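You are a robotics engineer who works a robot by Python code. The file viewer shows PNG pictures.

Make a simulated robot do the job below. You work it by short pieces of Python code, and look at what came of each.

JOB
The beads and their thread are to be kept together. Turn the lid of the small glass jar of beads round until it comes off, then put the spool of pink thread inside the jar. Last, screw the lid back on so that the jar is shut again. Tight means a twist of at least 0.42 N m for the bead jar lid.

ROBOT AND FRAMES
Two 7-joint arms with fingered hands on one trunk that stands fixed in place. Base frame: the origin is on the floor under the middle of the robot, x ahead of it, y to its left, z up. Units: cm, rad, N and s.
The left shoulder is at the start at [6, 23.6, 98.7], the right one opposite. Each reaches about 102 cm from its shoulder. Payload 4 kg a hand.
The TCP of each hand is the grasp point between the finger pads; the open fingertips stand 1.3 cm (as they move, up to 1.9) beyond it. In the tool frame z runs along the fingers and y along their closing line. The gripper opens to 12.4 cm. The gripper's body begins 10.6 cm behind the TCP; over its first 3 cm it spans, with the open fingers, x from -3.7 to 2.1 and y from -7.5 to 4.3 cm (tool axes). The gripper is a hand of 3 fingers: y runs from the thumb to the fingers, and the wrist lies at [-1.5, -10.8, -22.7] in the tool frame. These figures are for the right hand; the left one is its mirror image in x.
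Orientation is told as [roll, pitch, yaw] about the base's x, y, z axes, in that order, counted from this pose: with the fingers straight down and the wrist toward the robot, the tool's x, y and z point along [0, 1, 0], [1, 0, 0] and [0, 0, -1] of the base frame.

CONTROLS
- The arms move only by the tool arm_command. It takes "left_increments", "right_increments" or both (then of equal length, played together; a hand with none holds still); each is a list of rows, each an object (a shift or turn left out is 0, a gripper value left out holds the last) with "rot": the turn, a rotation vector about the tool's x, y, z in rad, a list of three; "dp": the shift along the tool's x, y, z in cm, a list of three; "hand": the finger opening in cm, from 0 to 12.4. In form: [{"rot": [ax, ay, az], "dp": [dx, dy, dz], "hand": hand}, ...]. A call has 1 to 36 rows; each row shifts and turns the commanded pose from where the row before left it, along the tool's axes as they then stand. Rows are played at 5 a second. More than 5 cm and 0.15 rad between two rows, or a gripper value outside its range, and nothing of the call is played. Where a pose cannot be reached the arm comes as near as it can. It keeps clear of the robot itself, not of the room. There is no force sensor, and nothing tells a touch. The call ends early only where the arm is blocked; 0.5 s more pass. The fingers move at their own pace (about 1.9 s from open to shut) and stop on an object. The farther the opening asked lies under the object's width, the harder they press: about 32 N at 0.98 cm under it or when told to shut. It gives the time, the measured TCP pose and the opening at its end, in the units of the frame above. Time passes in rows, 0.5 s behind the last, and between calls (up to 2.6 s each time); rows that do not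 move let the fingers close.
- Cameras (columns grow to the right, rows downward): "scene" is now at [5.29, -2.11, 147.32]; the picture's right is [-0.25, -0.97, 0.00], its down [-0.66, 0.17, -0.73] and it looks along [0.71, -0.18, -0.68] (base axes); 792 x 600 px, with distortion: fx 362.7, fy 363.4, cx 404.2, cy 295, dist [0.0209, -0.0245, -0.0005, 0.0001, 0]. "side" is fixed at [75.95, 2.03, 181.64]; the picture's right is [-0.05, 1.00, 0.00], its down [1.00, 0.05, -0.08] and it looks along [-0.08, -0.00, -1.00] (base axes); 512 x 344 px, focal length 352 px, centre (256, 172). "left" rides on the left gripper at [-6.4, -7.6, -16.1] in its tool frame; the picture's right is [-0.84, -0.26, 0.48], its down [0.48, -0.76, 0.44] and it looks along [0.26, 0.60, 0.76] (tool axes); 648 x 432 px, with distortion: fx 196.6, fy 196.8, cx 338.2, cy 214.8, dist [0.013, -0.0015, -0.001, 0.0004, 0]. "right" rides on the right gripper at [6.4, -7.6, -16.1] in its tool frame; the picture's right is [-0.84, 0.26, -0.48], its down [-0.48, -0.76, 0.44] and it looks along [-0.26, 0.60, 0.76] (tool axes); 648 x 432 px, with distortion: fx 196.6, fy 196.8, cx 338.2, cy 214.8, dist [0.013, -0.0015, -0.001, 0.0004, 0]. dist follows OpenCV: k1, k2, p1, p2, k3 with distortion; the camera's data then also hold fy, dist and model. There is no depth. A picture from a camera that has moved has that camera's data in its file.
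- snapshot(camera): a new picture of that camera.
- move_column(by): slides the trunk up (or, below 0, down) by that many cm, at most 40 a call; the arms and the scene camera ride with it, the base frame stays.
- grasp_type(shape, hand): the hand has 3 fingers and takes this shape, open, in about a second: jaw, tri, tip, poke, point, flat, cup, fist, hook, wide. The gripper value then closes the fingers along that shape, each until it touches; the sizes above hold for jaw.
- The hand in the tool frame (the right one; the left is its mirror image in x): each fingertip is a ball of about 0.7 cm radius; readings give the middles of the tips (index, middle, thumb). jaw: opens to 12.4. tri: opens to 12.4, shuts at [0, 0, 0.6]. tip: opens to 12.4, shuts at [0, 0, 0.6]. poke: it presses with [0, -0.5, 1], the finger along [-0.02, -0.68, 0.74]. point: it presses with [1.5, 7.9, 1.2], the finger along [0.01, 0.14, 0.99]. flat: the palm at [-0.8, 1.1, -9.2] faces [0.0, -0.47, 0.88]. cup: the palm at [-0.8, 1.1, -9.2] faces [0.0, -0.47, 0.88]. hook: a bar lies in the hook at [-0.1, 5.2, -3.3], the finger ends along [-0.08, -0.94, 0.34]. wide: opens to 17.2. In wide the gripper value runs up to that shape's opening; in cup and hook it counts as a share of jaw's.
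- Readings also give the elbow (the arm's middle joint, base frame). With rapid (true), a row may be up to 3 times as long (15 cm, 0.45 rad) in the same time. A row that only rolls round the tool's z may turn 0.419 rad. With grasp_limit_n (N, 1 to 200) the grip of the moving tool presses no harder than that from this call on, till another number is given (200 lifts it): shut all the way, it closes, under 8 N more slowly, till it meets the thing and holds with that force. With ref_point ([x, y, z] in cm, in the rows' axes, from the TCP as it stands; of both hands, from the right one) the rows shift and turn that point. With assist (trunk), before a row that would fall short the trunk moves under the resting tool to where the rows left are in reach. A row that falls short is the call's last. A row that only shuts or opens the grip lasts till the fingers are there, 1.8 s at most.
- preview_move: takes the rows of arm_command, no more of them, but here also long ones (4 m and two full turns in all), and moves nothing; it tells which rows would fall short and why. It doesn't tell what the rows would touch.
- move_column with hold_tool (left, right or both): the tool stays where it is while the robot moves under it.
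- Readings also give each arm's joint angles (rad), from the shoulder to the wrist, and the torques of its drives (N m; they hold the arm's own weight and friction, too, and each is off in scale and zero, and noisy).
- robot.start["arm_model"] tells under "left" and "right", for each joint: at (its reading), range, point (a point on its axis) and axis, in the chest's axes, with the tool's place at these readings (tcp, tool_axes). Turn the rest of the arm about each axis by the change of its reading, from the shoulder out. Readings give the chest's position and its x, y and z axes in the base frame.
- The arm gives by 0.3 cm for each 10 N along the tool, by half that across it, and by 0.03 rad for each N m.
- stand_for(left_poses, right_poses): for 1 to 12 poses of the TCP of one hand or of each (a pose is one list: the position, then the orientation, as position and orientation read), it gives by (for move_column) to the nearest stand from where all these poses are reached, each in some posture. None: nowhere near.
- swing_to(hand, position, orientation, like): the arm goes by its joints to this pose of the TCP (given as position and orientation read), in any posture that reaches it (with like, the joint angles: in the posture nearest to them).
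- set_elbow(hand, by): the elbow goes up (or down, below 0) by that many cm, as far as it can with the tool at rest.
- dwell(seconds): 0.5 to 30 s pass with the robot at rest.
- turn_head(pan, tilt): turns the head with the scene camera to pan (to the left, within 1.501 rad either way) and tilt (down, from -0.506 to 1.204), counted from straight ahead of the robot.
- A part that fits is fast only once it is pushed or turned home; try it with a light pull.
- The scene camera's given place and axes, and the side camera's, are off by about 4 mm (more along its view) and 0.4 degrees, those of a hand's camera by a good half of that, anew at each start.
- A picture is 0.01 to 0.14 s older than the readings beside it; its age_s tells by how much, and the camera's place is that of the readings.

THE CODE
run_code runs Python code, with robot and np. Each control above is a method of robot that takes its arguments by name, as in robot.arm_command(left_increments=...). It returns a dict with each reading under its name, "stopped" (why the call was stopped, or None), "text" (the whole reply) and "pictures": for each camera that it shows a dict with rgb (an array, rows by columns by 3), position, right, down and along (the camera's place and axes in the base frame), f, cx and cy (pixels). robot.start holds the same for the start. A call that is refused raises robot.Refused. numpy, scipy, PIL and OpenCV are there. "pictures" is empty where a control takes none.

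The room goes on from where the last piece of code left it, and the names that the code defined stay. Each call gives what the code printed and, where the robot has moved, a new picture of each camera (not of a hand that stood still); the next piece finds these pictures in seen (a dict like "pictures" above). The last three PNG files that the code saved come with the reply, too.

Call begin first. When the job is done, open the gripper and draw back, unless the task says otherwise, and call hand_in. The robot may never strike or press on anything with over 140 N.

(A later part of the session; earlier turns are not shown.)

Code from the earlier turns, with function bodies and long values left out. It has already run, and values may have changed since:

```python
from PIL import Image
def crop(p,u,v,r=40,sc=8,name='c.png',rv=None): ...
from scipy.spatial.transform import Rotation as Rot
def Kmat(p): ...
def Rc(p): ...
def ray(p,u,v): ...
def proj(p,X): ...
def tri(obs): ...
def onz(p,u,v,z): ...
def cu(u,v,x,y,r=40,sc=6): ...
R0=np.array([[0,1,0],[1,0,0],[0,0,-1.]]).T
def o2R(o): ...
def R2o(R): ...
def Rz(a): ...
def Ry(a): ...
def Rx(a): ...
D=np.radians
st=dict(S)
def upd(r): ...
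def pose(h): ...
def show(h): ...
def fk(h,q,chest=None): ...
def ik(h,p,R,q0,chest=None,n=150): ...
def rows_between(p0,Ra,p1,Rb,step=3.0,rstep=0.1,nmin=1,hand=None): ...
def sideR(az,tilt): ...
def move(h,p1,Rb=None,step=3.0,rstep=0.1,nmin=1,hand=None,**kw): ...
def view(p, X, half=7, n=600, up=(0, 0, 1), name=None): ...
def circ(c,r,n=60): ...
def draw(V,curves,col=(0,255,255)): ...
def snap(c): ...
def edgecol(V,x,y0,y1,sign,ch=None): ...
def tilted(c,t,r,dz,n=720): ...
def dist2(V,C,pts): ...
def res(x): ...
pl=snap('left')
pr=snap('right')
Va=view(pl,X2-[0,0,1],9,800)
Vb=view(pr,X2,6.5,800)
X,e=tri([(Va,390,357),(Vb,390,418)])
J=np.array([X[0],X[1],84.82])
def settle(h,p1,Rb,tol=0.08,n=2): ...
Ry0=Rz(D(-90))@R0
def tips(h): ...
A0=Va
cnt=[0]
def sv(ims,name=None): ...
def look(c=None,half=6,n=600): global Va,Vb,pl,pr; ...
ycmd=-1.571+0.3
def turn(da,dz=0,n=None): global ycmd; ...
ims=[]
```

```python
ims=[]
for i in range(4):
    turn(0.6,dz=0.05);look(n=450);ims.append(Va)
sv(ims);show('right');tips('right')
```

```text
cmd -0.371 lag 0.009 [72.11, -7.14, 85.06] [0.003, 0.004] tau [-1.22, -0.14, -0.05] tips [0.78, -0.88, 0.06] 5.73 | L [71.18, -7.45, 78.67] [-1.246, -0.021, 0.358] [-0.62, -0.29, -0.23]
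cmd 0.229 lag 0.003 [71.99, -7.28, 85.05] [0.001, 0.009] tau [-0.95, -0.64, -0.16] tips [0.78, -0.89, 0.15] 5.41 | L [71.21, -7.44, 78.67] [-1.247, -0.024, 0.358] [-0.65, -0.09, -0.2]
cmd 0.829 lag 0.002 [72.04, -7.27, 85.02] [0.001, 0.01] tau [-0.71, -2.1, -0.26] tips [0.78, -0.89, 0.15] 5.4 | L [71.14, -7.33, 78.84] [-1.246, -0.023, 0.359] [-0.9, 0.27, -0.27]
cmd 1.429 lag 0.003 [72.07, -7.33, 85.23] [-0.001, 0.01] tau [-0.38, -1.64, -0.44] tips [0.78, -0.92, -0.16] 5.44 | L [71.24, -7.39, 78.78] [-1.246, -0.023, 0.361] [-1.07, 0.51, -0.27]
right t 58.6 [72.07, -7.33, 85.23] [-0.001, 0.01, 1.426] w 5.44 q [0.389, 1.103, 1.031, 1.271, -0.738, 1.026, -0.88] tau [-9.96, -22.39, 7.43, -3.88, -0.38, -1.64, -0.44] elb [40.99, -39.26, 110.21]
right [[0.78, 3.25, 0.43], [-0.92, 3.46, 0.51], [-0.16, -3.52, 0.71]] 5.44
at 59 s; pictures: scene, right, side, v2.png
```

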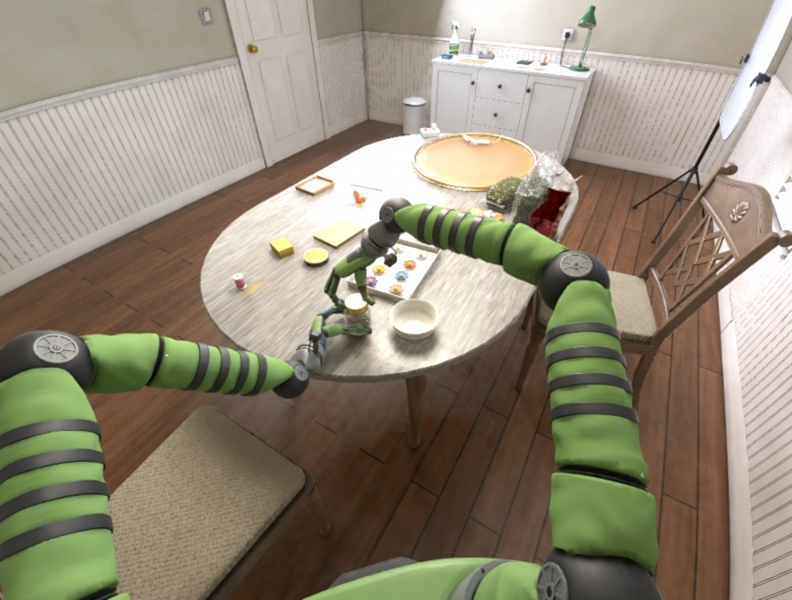

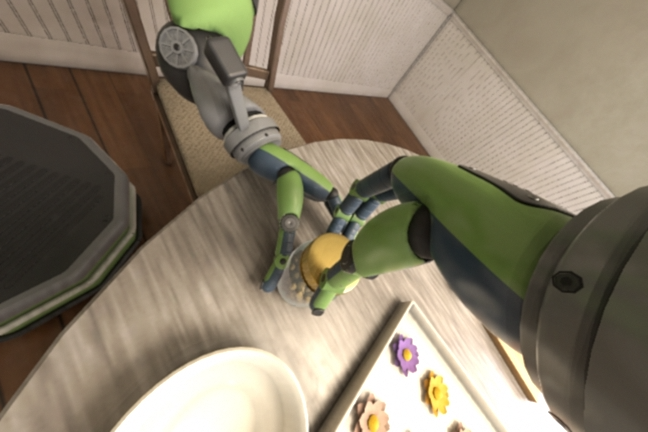

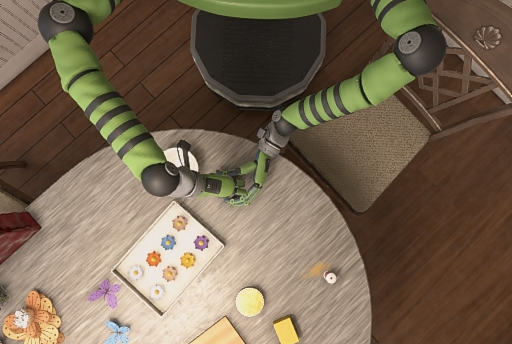

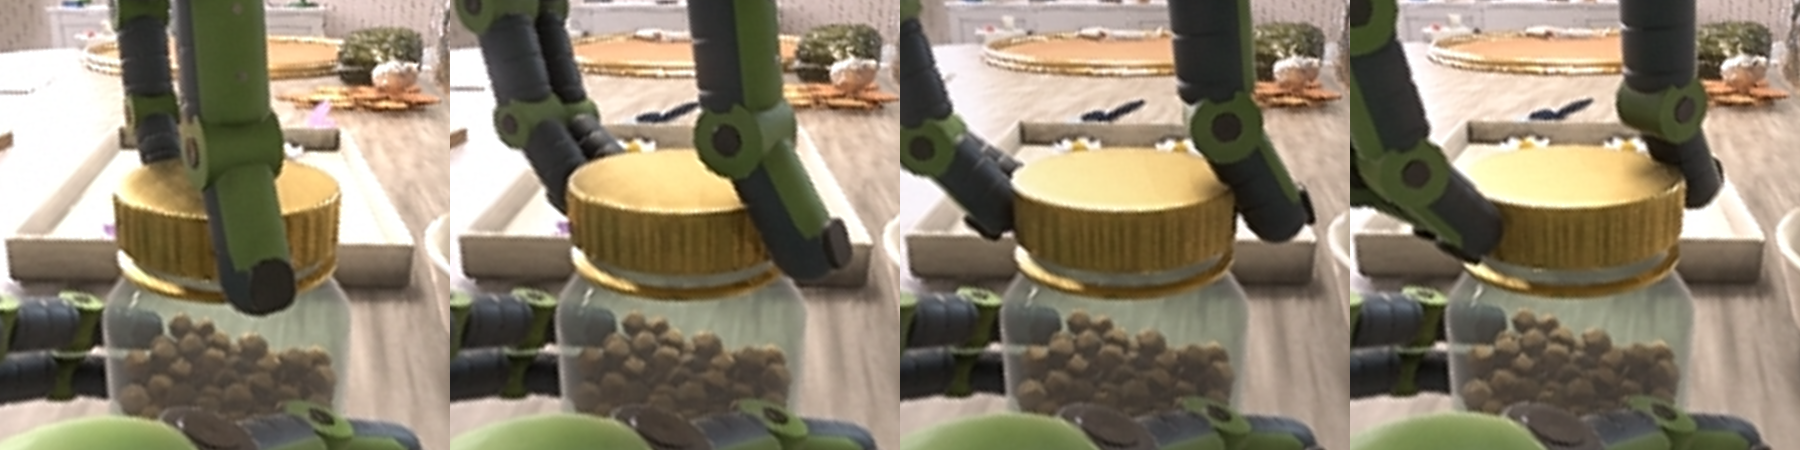

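```python
r=upd(robot.arm_command(right_increments=[{'hand':9.0},{}]));show('right');show('left')
r=move('right',[72.2,-7.3,89],step=1.5,hand=11)
look(n=600);V1,V2=Va,Vb
r=move('right',[72.2,-7.3,89],Rz(D(-90))@R0,rstep=0.13)
look(n=600);V3=Vb
Jn=np.array([72.2,-7.3,84.9])
sv([draw(V,[circ(Jn,2.93)]) for V in (V1,V2,V3)])
```

```text
right t 60.8 [72.15, -7.39, 85.03] [-0.002, 0.002, 1.43] w 9.0 q [0.393, 1.11, 1.035, 1.269, -0.737, 1.023, -0.888] tau [-11.28, -25.95, 9.53, -3.14, 0.36, -0.57, 0.08] elb [40.91, -39.18, 109.9]
left t 60.8 [71.17, -7.46, 78.74] [-1.246, -0.023, 0.355] w 7.21 q [0.236, 1.119, 0.496, 1.901, -0.244, -0.85, 0.6] tau [-8.18, -20.2, 7.2, -1.11, -0.64, -0.03, -0.25] elb [42.72, 34.75, 109.73]
right err [ 0.17  0.09 -0.1 ] [0. 0. 0.]
right err [-0.25  0.28 -0.09] [ 0.002  0.002 -0.001]
at 67 s; pictures: scene, right, side, v3.png
```

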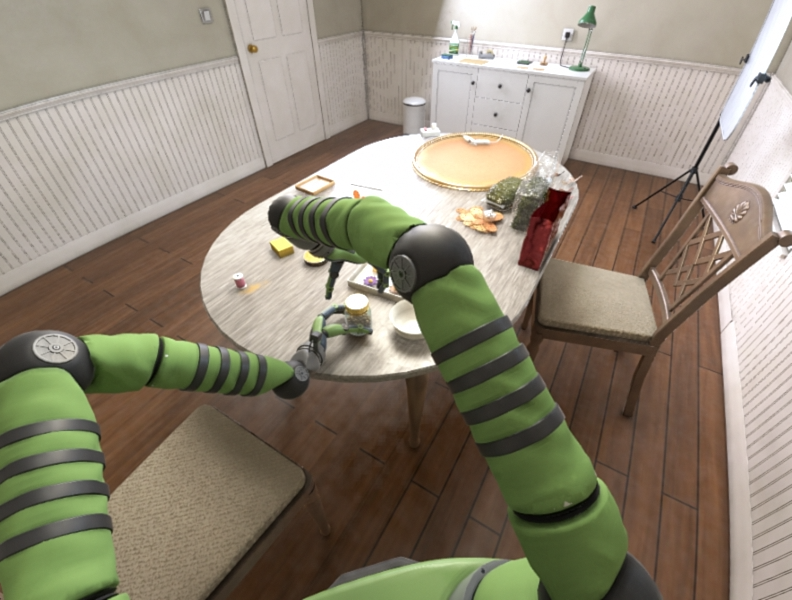

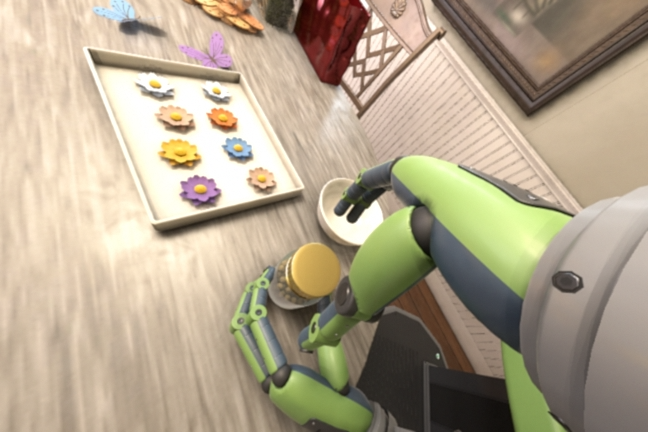

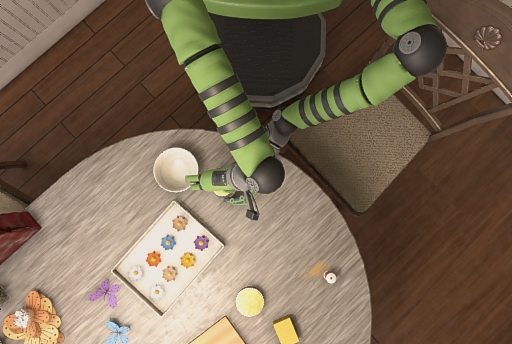

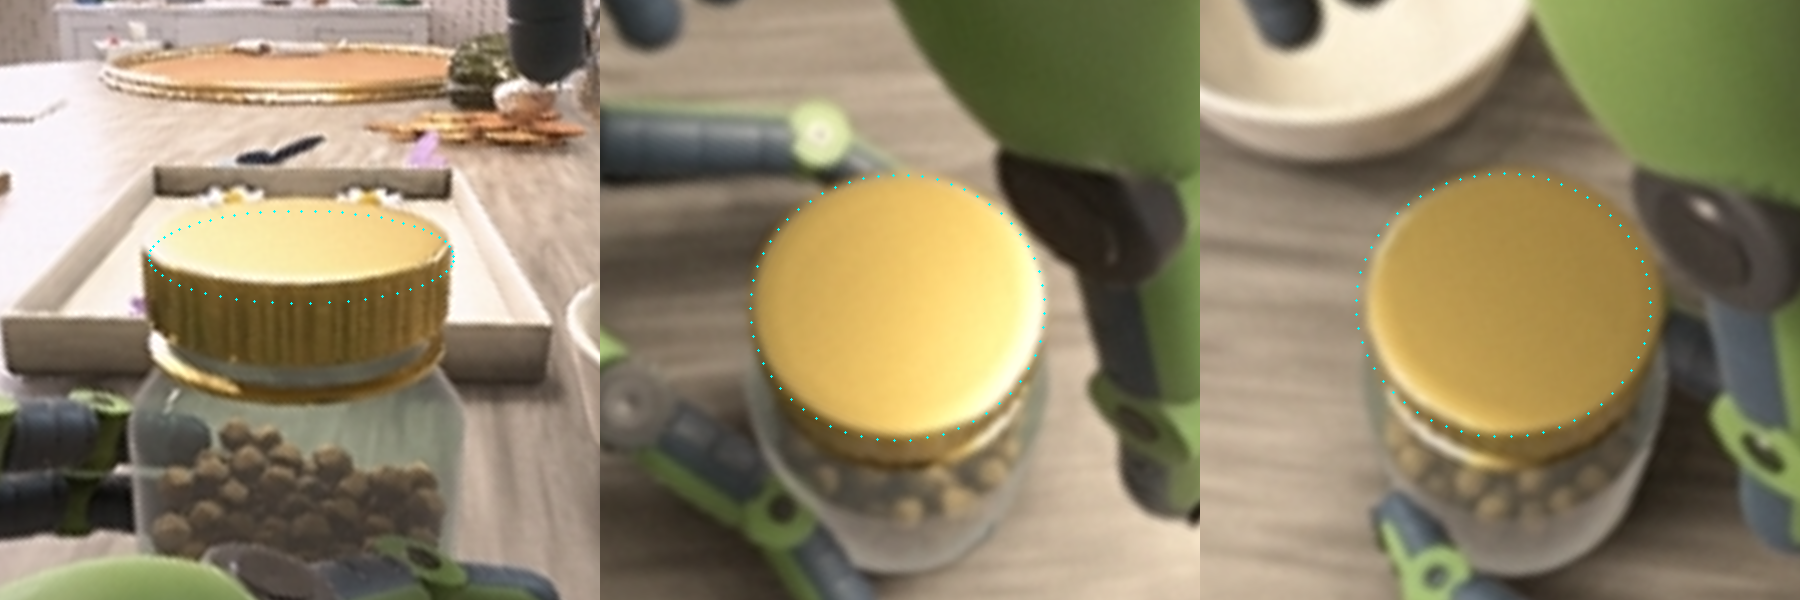

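```python
print(tri([(V1,296,247),(V2,299,305),(V3,315,300)]))
J=np.array([72.08,-7.3,85.0])
r=move('right',J+[0,0,2],Ry0,step=1.5,hand=8.2)
r=move('right',J+[0,0,-0.1],Ry0,step=1);settle('right',J+[0,0,-0.1],Ry0);show('right')
r=upd(robot.arm_command(right_increments=[{'hand':6.5},{'hand':5.5},{'hand':0},{},{}],grasp_limit_n=18));tips('right');show('right');show('left')
ycmd=st['right_orientation'][2]
ims=[];look(n=450);ims.append(Va)
for i in range(3):
    turn(0.6,dz=0.04);look(n=450);ims.append(Va)
sv(ims);show('right');tips('right')
```

```text
(array([72.12951484, -7.22504538, 84.90927868]), [0.1, 0.17, 0.14])
right err [-0.03 -0.06  0.17] [0.001 0.002 0.001]
right err [ 0.04 -0.07 -0.02] [-0.002 -0.003 -0.001]
right err [ 0.03 -0.06 -0.03] [-0.002 -0.003 -0.001]
right t 69.7 [72.11, -7.36, 84.87] [0.003, -0.002, -1.572] w 8.42 q [-0.447, 1.068, -0.063, 1.065, -0.833, 1.543, 2.241] tau [-10.67, -26.9, 1.36, -7.66, -0.72, 0.43, 0.01] elb [39.08, -14.21, 118.78]
right [[0.76, 3.74, 0.56], [-0.87, 3.91, 0.58], [0.02, -4.04, 0.65]] 6.42
right t 80.9 [72.16, -7.17, 84.8] [0.004, 0.0, -1.57] w 6.42 q [-0.449, 1.07, -0.061, 1.061, -0.833, 1.545, 2.241] tau [-7.78, -27.25, -0.29, -6.68, -1.26, 0.84, 0.05] elb [39.3, -14.02, 118.89]
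left t 80.9 [71.15, -7.59, 78.86] [-1.248, -0.024, 0.355] w 7.15 q [0.232, 1.121, 0.497, 1.901, -0.244, -0.852, 0.599] tau [-5.79, -21.24, 5.62, -2.5, -0.05, -0.53, -0.16] elb [42.42, 34.79, 109.81]
cmd -0.970 lag 0.003 [72.19, -7.23, 84.99] [0.004, 0.0] tau [-1.17, 0.99, -0.14] tips [0.76, -0.87, 0.2] 6.41 | L [71.11, -7.64, 78.73] [-1.247, -0.025, 0.353] [0.13, -0.62, -0.16]
cmd -0.370 lag 0.003 [72.16, -7.18, 85.04] [-0.003, 0.003] tau [-1.31, 0.61, -0.2] tips [0.76, -0.87, 0.2] 6.4 | L [71.14, -7.58, 78.83] [-1.246, -0.023, 0.354] [0.06, -0.41, -0.25]
cmd 0.230 lag 0.001 [72.04, -7.28, 85.09] [0.001, -0.002] tau [-0.97, -0.51, -0.15] tips [0.76, -0.87, 0.27] 6.46 | L [71.12, -7.63, 78.9] [-1.246, -0.018, 0.355] [-0.47, -0.44, -0.33]
right t 88.1 [72.04, -7.28, 85.09] [0.001, -0.002, 0.229] w 6.46 q [-0.086, 0.71, 0.244, 1.662, -1.232, 0.461, 0.937] tau [-7.15, -23.44, 2.6, -8.14, -0.97, -0.51, -0.15] elb [34.64, -29.77, 125.6]
right [[0.76, 3.74, 0.56], [-0.87, 3.91, 0.58], [0.27, -4.01, 0.69]] 6.46
at 88 s; pictures: scene, right, side, v4.png
```

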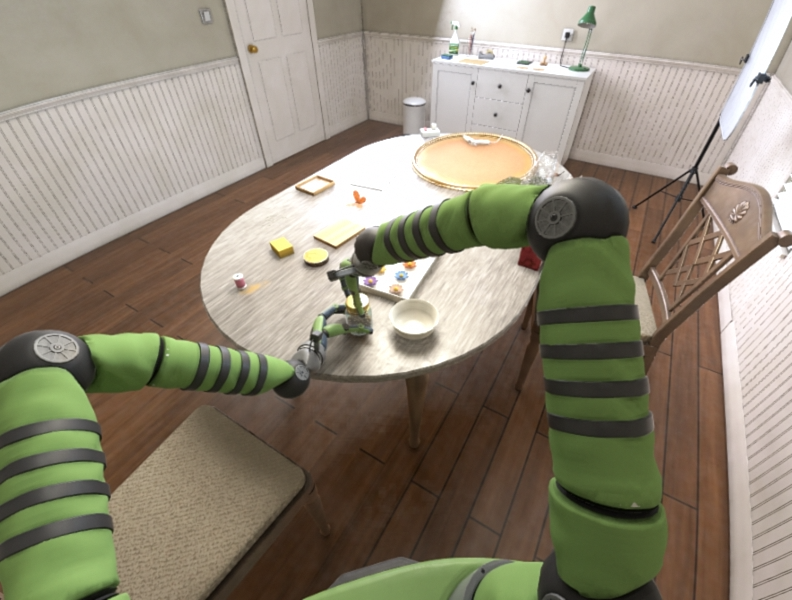

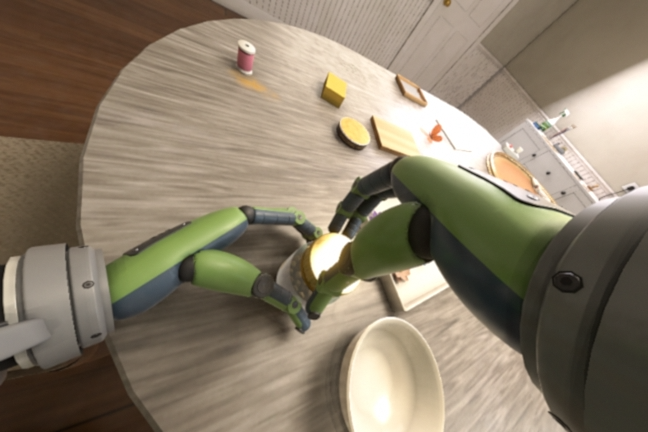

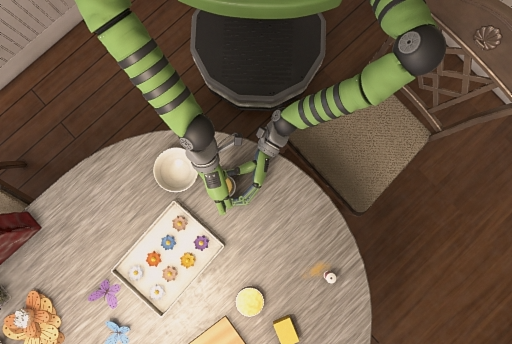

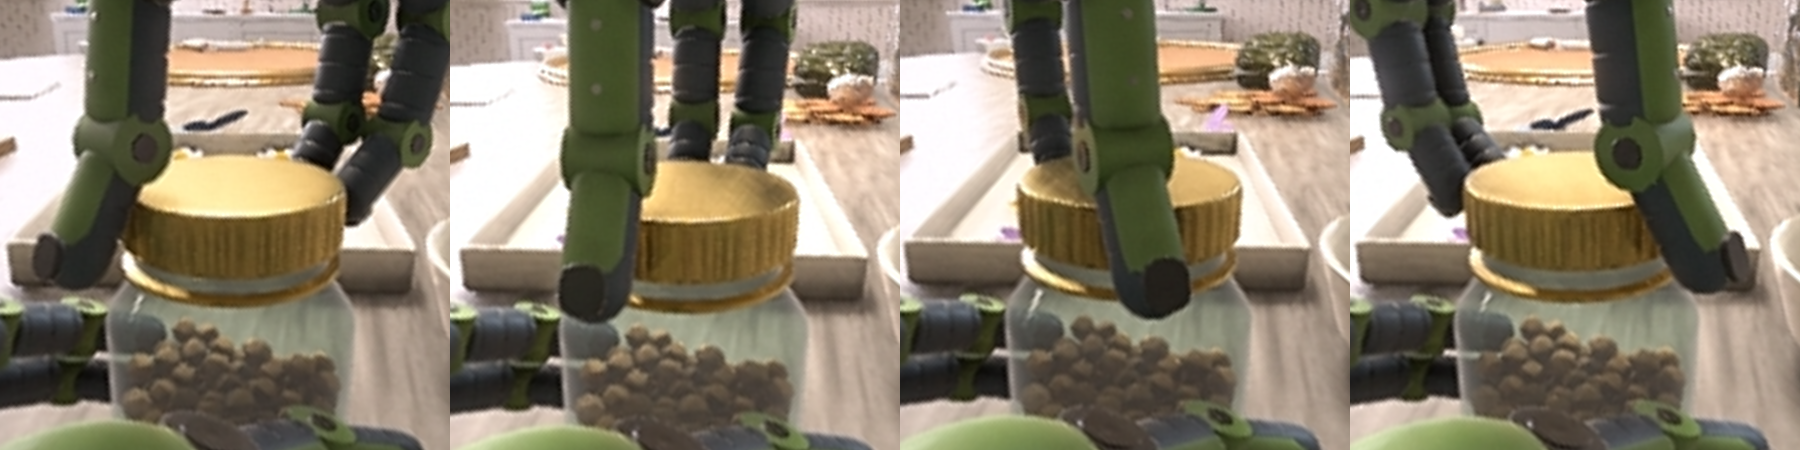

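```python
ims=[]
for i in range(2):
    turn(0.62,dz=0.04);look(n=450);ims.append(Va)
turn(0,dz=0.3,n=2);look(n=450);ims.append(Va);show('right');show('left')
sv(ims)
```

```text
cmd 0.850 lag -0.000 [72.13, -7.45, 85.02] [-0.001, 0.006] tau [-0.07, -1.24, -0.02] tips [0.76, -0.87, -0.05] 6.42 | L [71.08, -7.58, 78.81] [-1.247, -0.022, 0.357] [-0.63, -0.32, -0.3]
cmd 1.470 lag -0.002 [72.26, -7.41, 85.25] [-0.002, 0.0] tau [0.46, -0.93, -0.08] tips [0.82, -0.92, -0.02] 5.79 | L [71.07, -7.53, 78.83] [-1.247, -0.02, 0.36] [-0.58, -0.04, -0.29]
cmd 1.470 lag -0.004 [72.1, -7.47, 85.39] [0.001, 0.003] tau [0.69, -0.85, -0.01] tips [0.82, -0.9, -0.01] 5.87 | L [71.07, -7.53, 78.83] [-1.247, -0.02, 0.36] [-0.66, -0.09, -0.29]
right t 95.5 [72.1, -7.47, 85.39] [0.001, 0.003, 1.474] w 5.87 q [0.391, 1.127, 1.059, 1.236, -0.738, 1.075, -0.932] tau [-12.1, -26.37, 10.28, -2.73, 0.69, -0.85, -0.01] elb [41.27, -39.06, 109.62]
left t 95.5 [71.07, -7.53, 78.83] [-1.247, -0.02, 0.36] w 8.59 q [0.236, 1.119, 0.497, 1.902, -0.243, -0.85, 0.6] tau [-7.72, -20.54, 6.93, -1.38, -0.66, -0.09, -0.29] elb [42.69, 34.86, 109.57]
at 96 s; pictures: scene, right, left, side, v5.png
```

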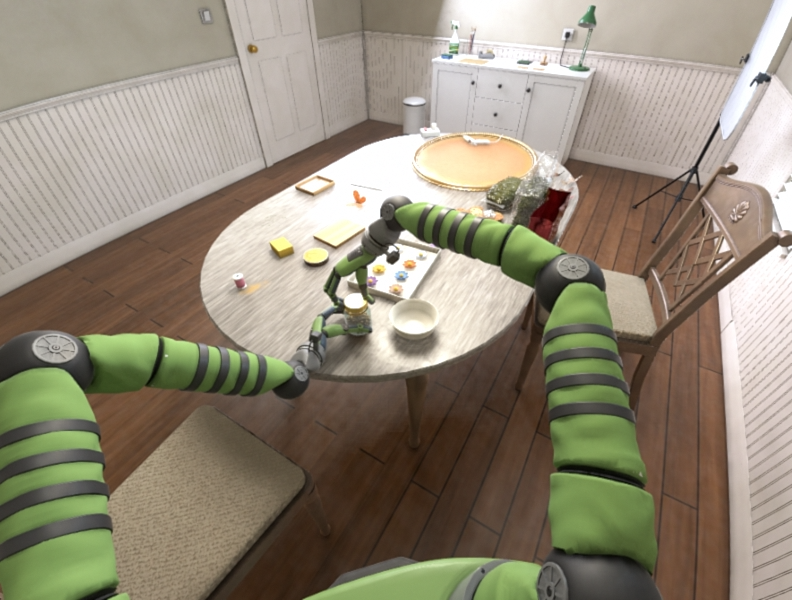

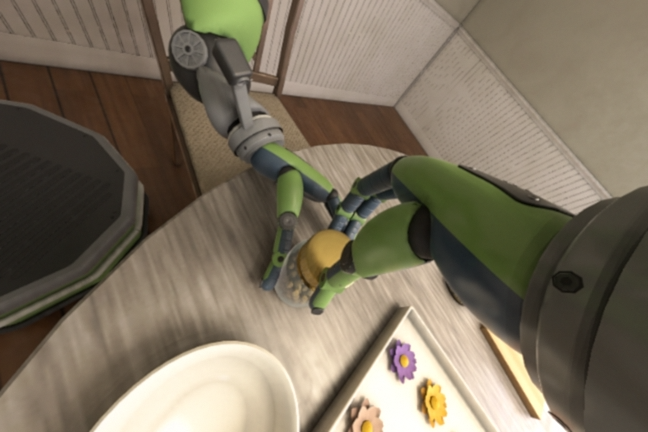

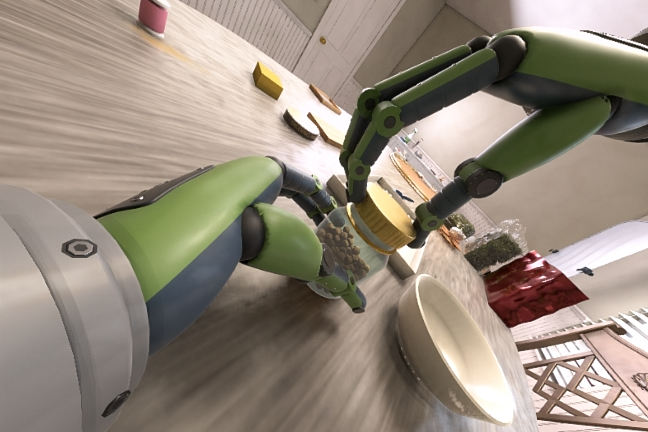

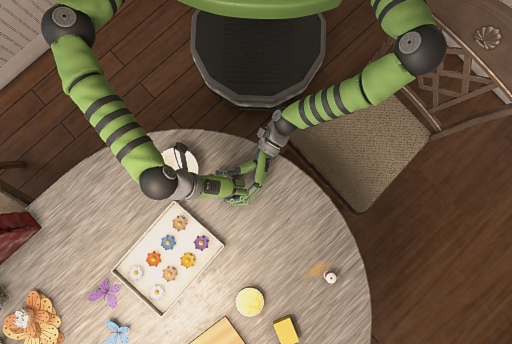

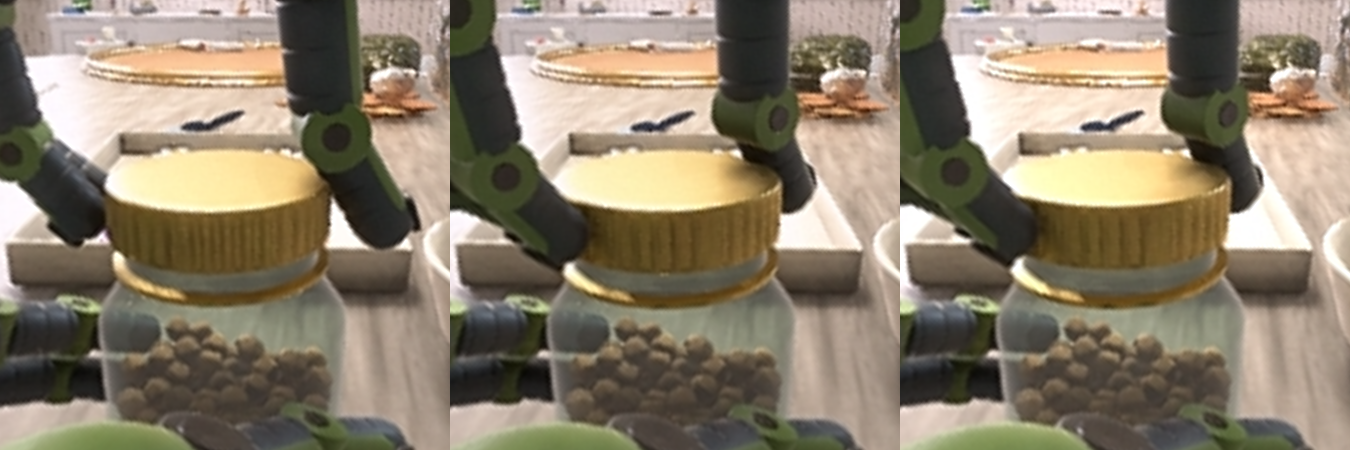

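```python
tips('right');ims=[];look(half=5,n=600);ims.append(Va);Lfree=(pl,pr,pose('right'),pose('left'))
turn(0,dz=0.5,n=3);look(half=5,n=600);ims.append(Va);ims.append(Vb);tips('right')
sv(ims)
```

```text
right [[0.82, 3.56, 0.49], [-0.9, 3.55, 0.38], [-0.01, -3.54, 0.74]] 5.87
cmd 1.470 lag -0.003 [72.25, -7.37, 86.47] [-0.004, 0.001] tau [-0.2, -0.64, -0.11] tips [0.73, -0.86, -0.09] 3.86 | L [71.05, -7.54, 78.78] [-1.245, -0.024, 0.357] [-0.76, -0.18, -0.14]
right [[0.73, 2.41, 0.3], [-0.86, 2.55, 0.32], [-0.09, -2.39, 0.77]] 3.86
at 97 s; pictures: scene, right, side, v6.png
```

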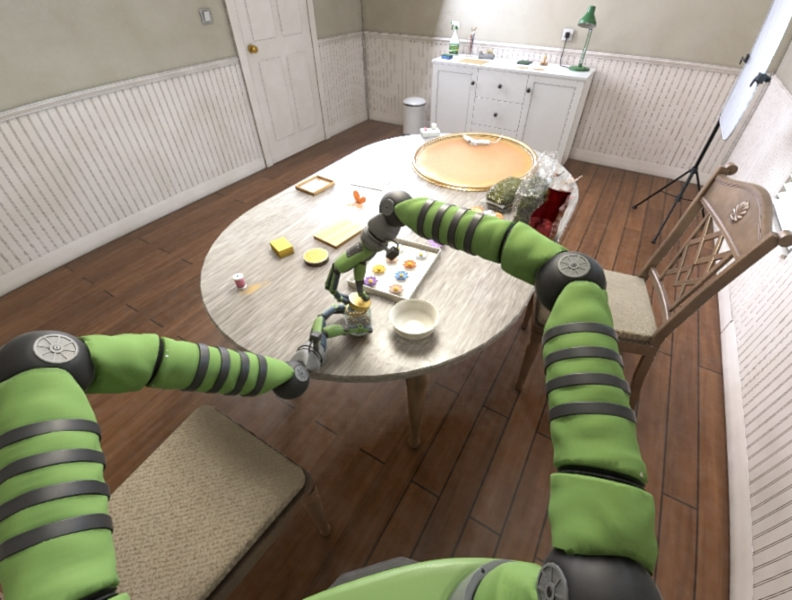

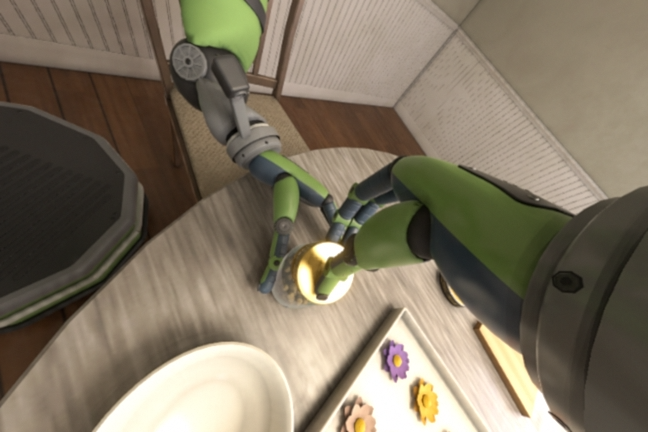

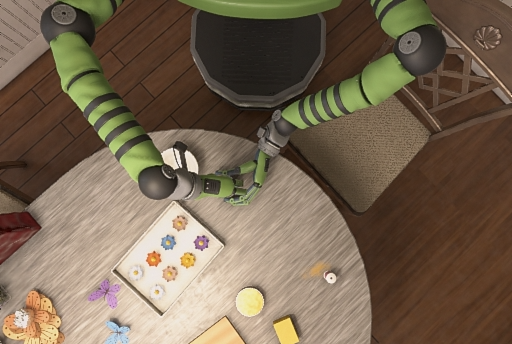

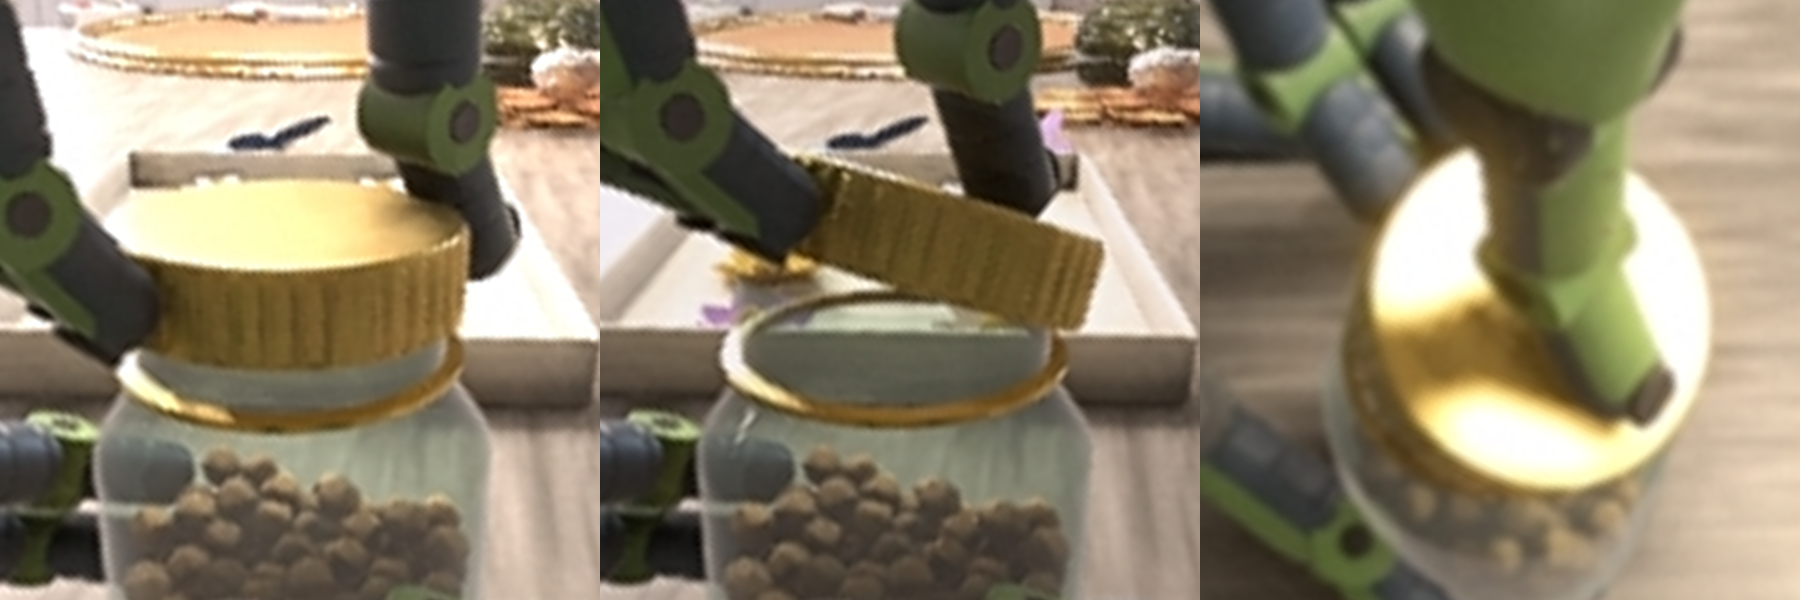

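```python
look(c=[72.1,-8,85.5],half=6,n=700);ps=snap('scene');pd=snap('side')
sv([Va,Vb]);sv([view(ps,[72.1,-8,85],8,600),view(pd,[72.1,-8,85],10,600,up=(1,0,0))])
r=robot.snapshot(camera='left');print(r['text'])
```

```text
taken
at 97 s; pictures: v7.png, v8.png
```

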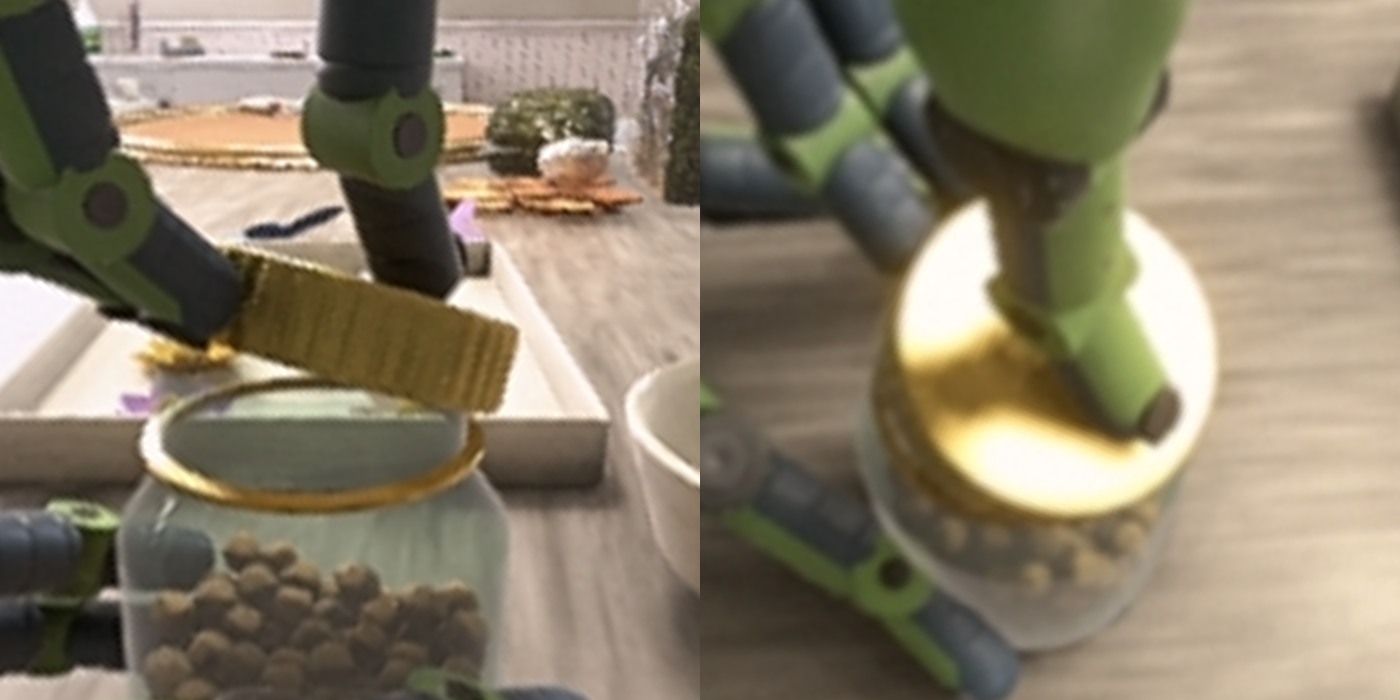

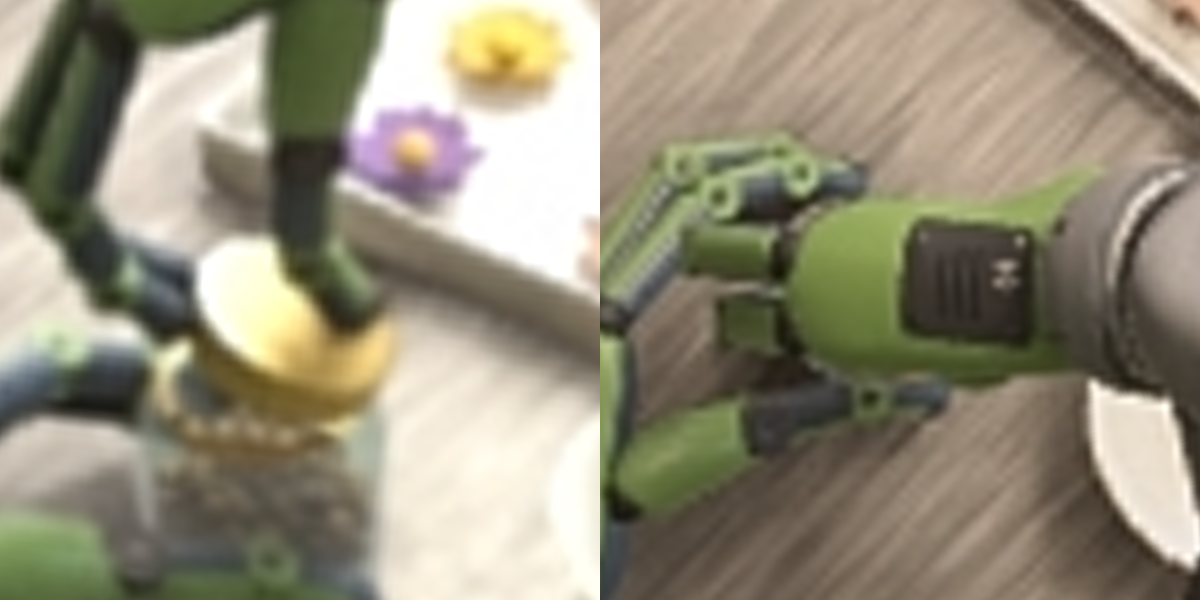

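```python
Vs=view(ps,[72.1,-8,85],8,600)
print(tri([(Va,378,285),(Vb,357,355)]))
print('ring',onz(Va,313,441,83.1), ray(Va,313,441))
show('right');show('left')
p,R=pose('right');print([ (p+R@np.array(t)).round(2).tolist() for t in st['right_fingertips']])
print(r.keys())
```

```text
(array([71.91907877, -8.31844243, 85.69826109]), [0.13, 0.13])
ring [71.95574453 -7.0886956  83.1       ] (array([59.2 ,  2.16, 89.88]), array([ 0.74365727, -0.53919704, -0.3952726 ]))
right t 96.7 [72.25, -7.37, 86.47] [-0.004, 0.001, 1.473] w 3.86 q [0.384, 1.115, 1.065, 1.229, -0.733, 1.087, -0.929] tau [-8.93, -21.87, 5.79, -1.93, -0.2, -0.64, -0.11] elb [41.12, -39.0, 109.81]
left t 96.7 [71.05, -7.54, 78.78] [-1.245, -0.024, 0.357] w 8.6 q [0.236, 1.121, 0.496, 1.901, -0.244, -0.85, 0.6] tau [-8.28, -20.8, 7.68, -1.62, -0.76, -0.18, -0.14] elb [42.69, 34.86, 109.57]
[[71.76, -4.9, 86.16], [73.36, -4.92, 86.15], [72.11, -9.76, 85.7]]
dict_keys(['stopped', 'text', 'taken', 'pictures'])
at 97 s; pictures: none, as the robot has not moved
```

```python
def nudge(h,d,n=2,hand=None,rv=None,**kw):
    p,R=pose(h);row={'dp':(R.T@np.array(d,float)/n).tolist()}
    if rv is not None: row['rot']=(R.T@np.array(rv,float)/n).tolist()
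    if hand is not None: row['hand']=hand
    r=upd(robot.arm_command(**{h+'_increments':[row]*n},**kw))
    print(h,st[h+'_position'],st[h+'_orientation'],st[h+'_gripper_width'],st[h+'_fingertips'],st[h+'_joint torques'])
ims=[]
nudge('right',[0.03,0.35,0.12],n=3,hand=3.4);look(c=[72.1,-7.6,85.5],half=5,n=550);ims.append(Va)
nudge('right',[0.03,0.35,0.12],n=3);look(c=[72.1,-7.6,85.5],half=5,n=550);ims.append(Va);ims.append(Vb)
sv(ims)
```

```text
right [72.28, -7.02, 86.56] [-0.003, 0.002, 1.473] 3.42 [[0.81, 2.27, 0.51], [-0.89, 2.39, 0.43], [-0.12, -2.49, 0.87]] [-10.39, -20.0, 6.42, -0.85, 0.19, -0.42, 0.0]
right [72.36, -7.01, 86.52] [-0.003, 0.007, 1.473] 3.4 [[0.81, 2.27, 0.51], [-0.82, 2.3, 0.38], [-0.08, -2.6, 0.79]] [-11.81, -21.12, 7.16, -1.15, 0.56, -0.85, 0.09]
at 99 s; pictures: scene, right, side, v9.png
```

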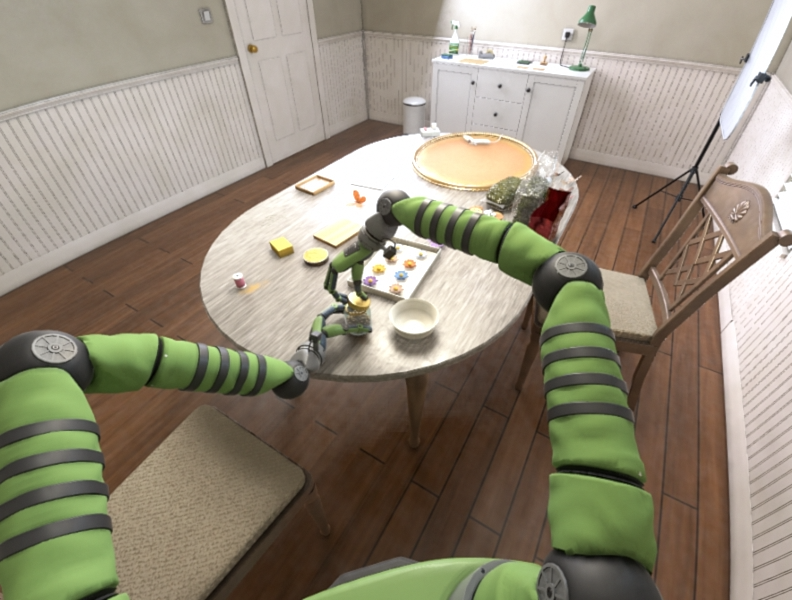

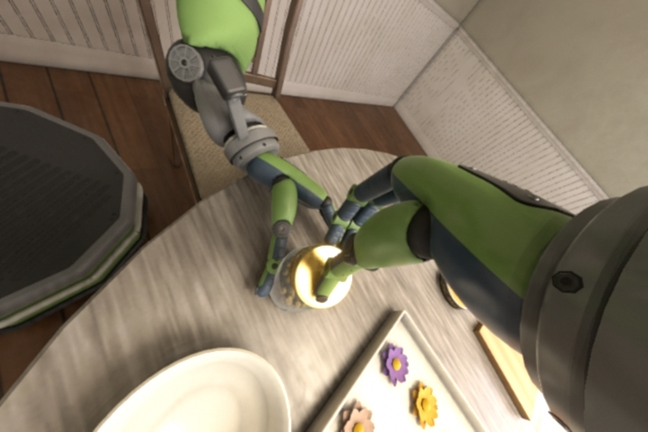

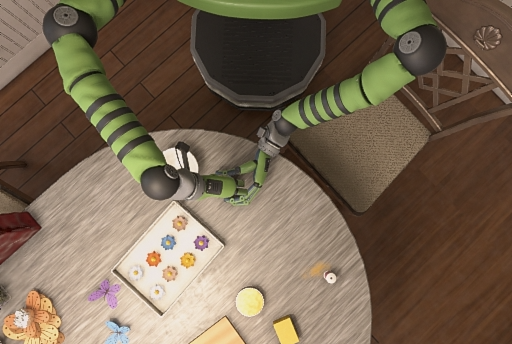

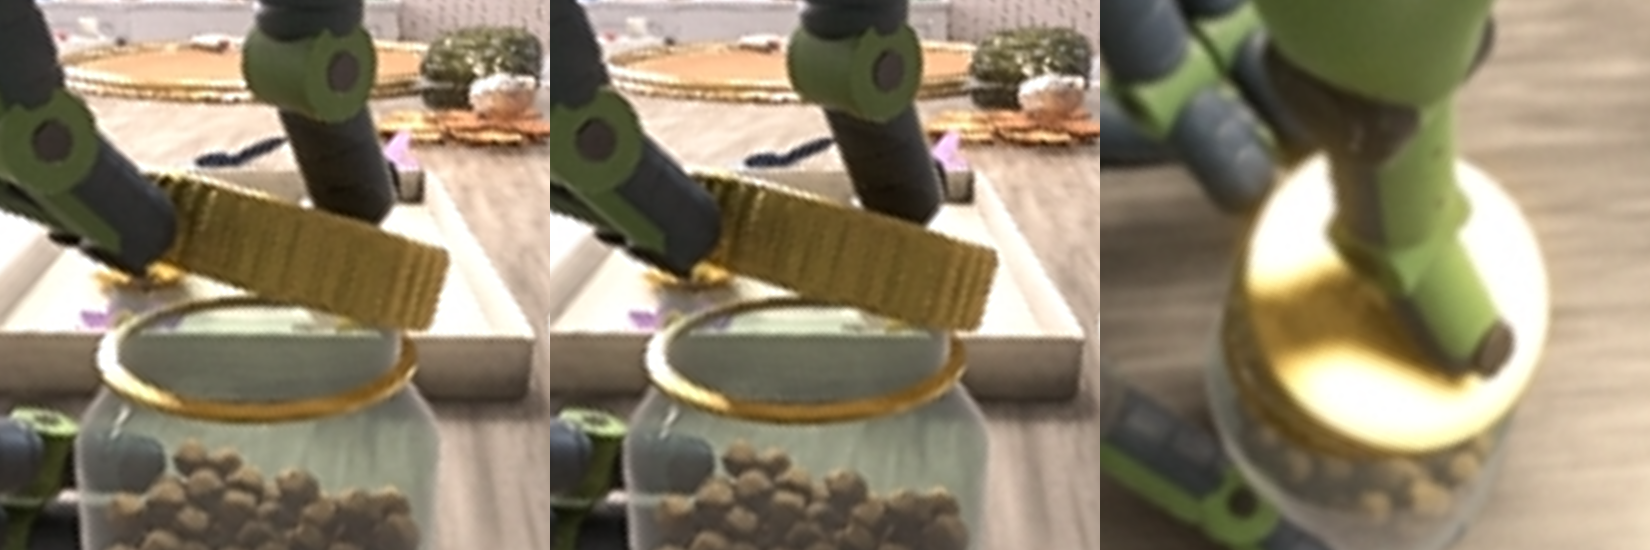

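```python
def Jac(h,q):
    pp,RR,pts,axs=fk(h,q);return np.vstack([np.cross(axs,pp-pts).T/100,axs.T])
Jr=Jac('right',st['right_joint angles'])
free=np.array([-11.28,-25.95,9.53,-3.14,0.36,-0.57,0.08])
for t in ([-12.1,-26.37,10.28,-2.73,0.69,-0.85,-0.01],[-8.93,-21.87,5.79,-1.93,-0.2,-0.64,-0.11],[-10.39,-20.0,6.42,-0.85,0.19,-0.42,0.0],st['right_joint torques']):
    d=np.array(t)-free;W=np.array([1,1,1,1,3,3,3.])
    print(np.linalg.lstsq(Jr.T*W[:,None],d*W,rcond=None)[0].round(2),np.linalg.lstsq(Jr[:3].T*W[:,None],d*W,rcond=None)[0].round(1))
show('left')
```

```text
[-1.92  0.51  0.75  0.27 -0.51 -0.12] [0.1 1.2 1.1]
[-2.49 -0.99 -9.2   0.75 -0.92 -0.37] [ 1.5  0.8 -8.4]
[ -1.77   1.97 -10.12   0.46  -0.38  -0.08] [-0.2  3.  -9.7]
[-0.69  3.57 -7.89  0.33 -0.23 -0.14] [ 0.4  4.3 -7.6]
left t 98.8 [71.15, -7.5, 78.73] [-1.245, -0.024, 0.357] w 8.6 q [0.236, 1.117, 0.497, 1.902, -0.243, -0.85, 0.6] tau [-9.01, -21.08, 8.28, -1.36, -0.82, -0.2, -0.16] elb [42.69, 34.86, 109.57]
at 99 s; pictures: none, as the robot has not moved
```

```python
def wrench(fr=None):
    fr=free if fr is None else fr
    Jr=Jac('right',st['right_joint angles']);d=np.array(st['right_joint torques'])-fr;W=np.array([1,1,1,1,3,3,3.])
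    return np.linalg.lstsq(Jr[:3].T*W[:,None],d*W,rcond=None)[0].round(1)
ims=[]
for i in range(2):
    nudge('right',[0.03,0.35,0.18],n=3);print(wrench());look(c=[72.1,-7.6,85.5],half=5,n=550);ims.append(Va)
ims.append(Vb);sv(ims)
```

```text
right [72.2, -6.44, 86.65] [-0.004, 0.007, 1.473] 3.56 [[0.76, 2.38, 0.43], [-0.84, 2.41, 0.44], [-0.04, -2.74, 0.81]] [-12.72, -21.91, 8.01, -0.79, 1.0, -0.89, 0.1]
[-0.4  5.  -5.7]
right [72.22, -6.05, 86.77] [-0.004, 0.005, 1.471] 3.19 [[0.76, 2.38, 0.43], [-0.84, 2.41, 0.44], [0.06, -2.31, 0.88]] [-11.17, -22.72, 8.37, -1.22, 0.62, -0.87, 0.01]
[ 0.2  3.1 -4.9]
at 101 s; pictures: scene, right, side, v10.png
```

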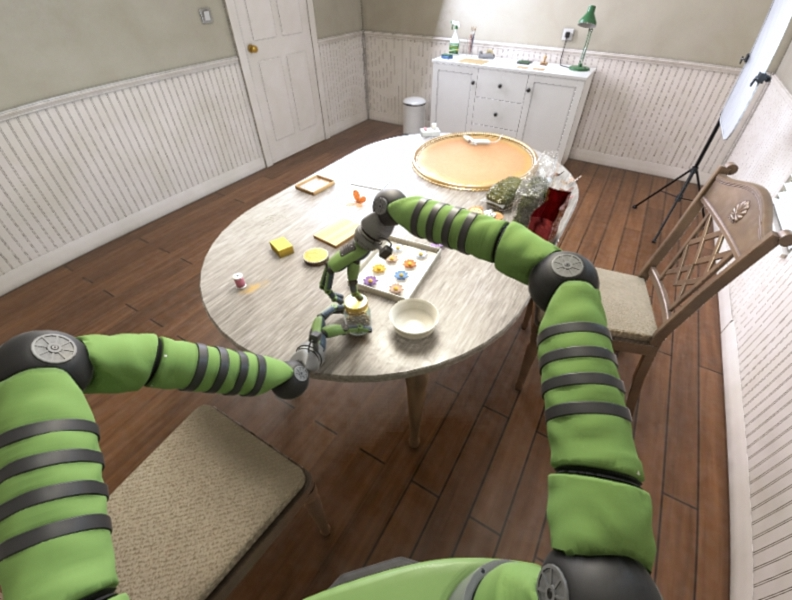

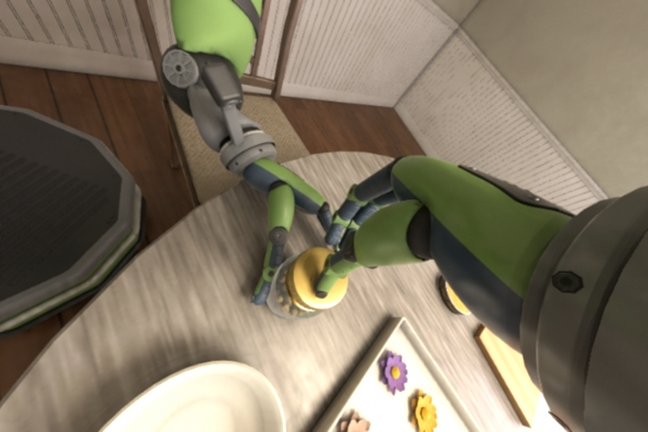

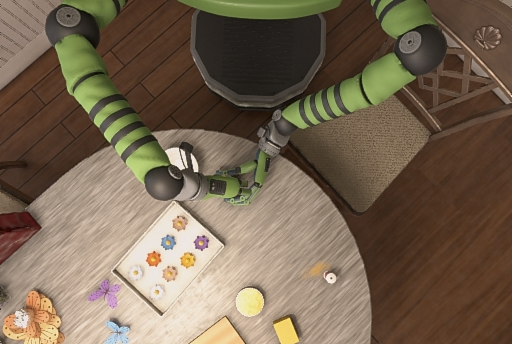

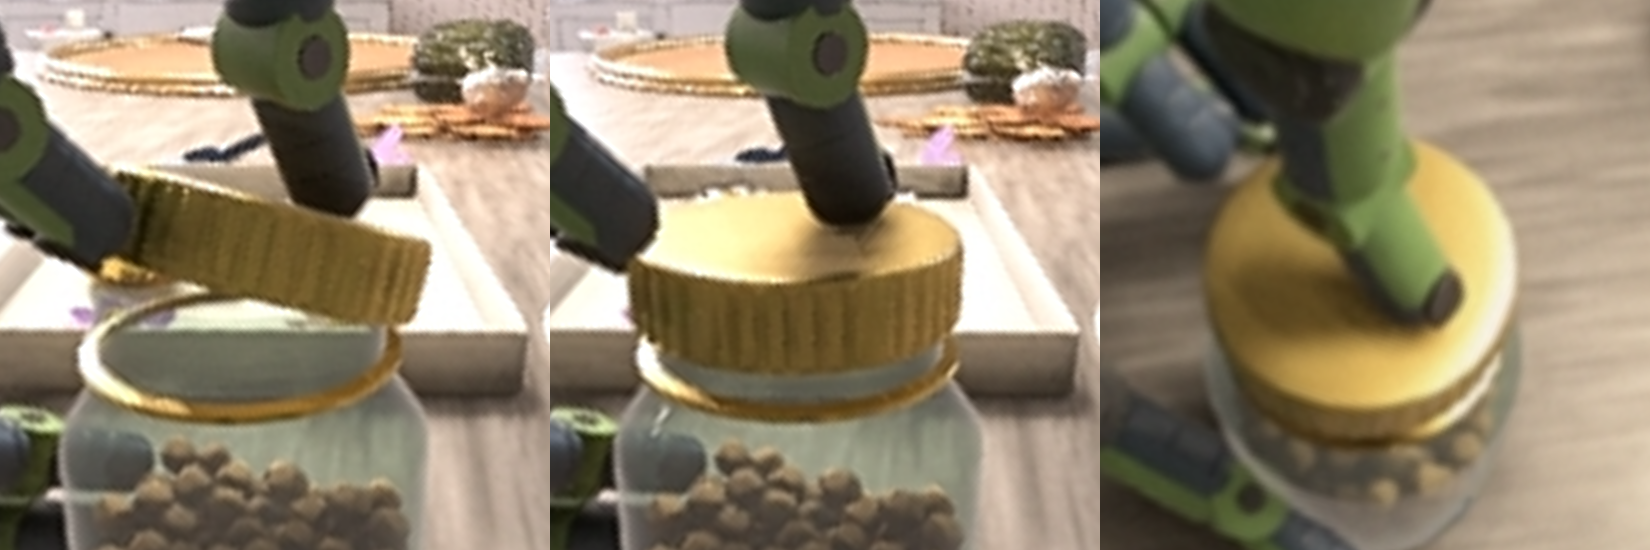

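```python
nudge('right',[0,0,1.0],n=2);nudge('right',[0,0,3.5],n=3)
r=move('right',[72.1,-7.3,91],Rz(D(45))@R0,hand=6.0)
look(c=[72.1,-7.3,89],half=8,n=550);ims=[Va];Vlid=(pl,pr)
for sh,w in (('tip',5.9),('wide',5.9)):
    r=upd(robot.grasp_type(shape=sh,hand='right'));tips('right')
    r=upd(robot.arm_command(right_increments=[{'hand':w}],grasp_limit_n=200));r=upd(robot.dwell(seconds=0.8));tips('right')
    look(c=[72.1,-7.3,89],half=8,n=550);ims.append(Va)
sv(ims)
```

```text
right [72.29, -5.87, 87.56] [0.0, -0.001, 1.474] 3.33 [[0.76, 2.38, 0.43], [-0.84, 2.41, 0.44], [0.01, -2.38, 0.77]] [-11.01, -27.35, 9.77, -3.12, 0.41, -0.47, -0.02]
right [72.27, -5.93, 91.15] [-0.002, -0.001, 1.474] 3.33 [[0.76, 2.38, 0.43], [-0.84, 2.41, 0.44], [0.01, -2.38, 0.77]] [-10.86, -27.27, 9.0, -3.16, 0.45, -0.45, 0.06]
right err [-0.01 -0.09  0.02] [-0.001  0.004 -0.001]
right [[-0.01, 6.85, 0.49], [-0.83, -0.79, -5.11], [-0.02, -6.83, 0.22]] 11.92
right [[-0.04, 3.65, 0.42], [-0.81, -0.64, -5.78], [-0.02, -3.87, 0.56]] 6.13
right [[0.85, 9.19, -1.27], [-0.98, 8.4, -0.94], [0.0, -9.14, -1.49]] 17.04
right [[0.77, 3.73, 0.6], [-0.91, 3.73, 0.51], [-0.02, -3.56, 0.73]] 5.76
at 114 s; pictures: scene, right, side, v11.png
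```

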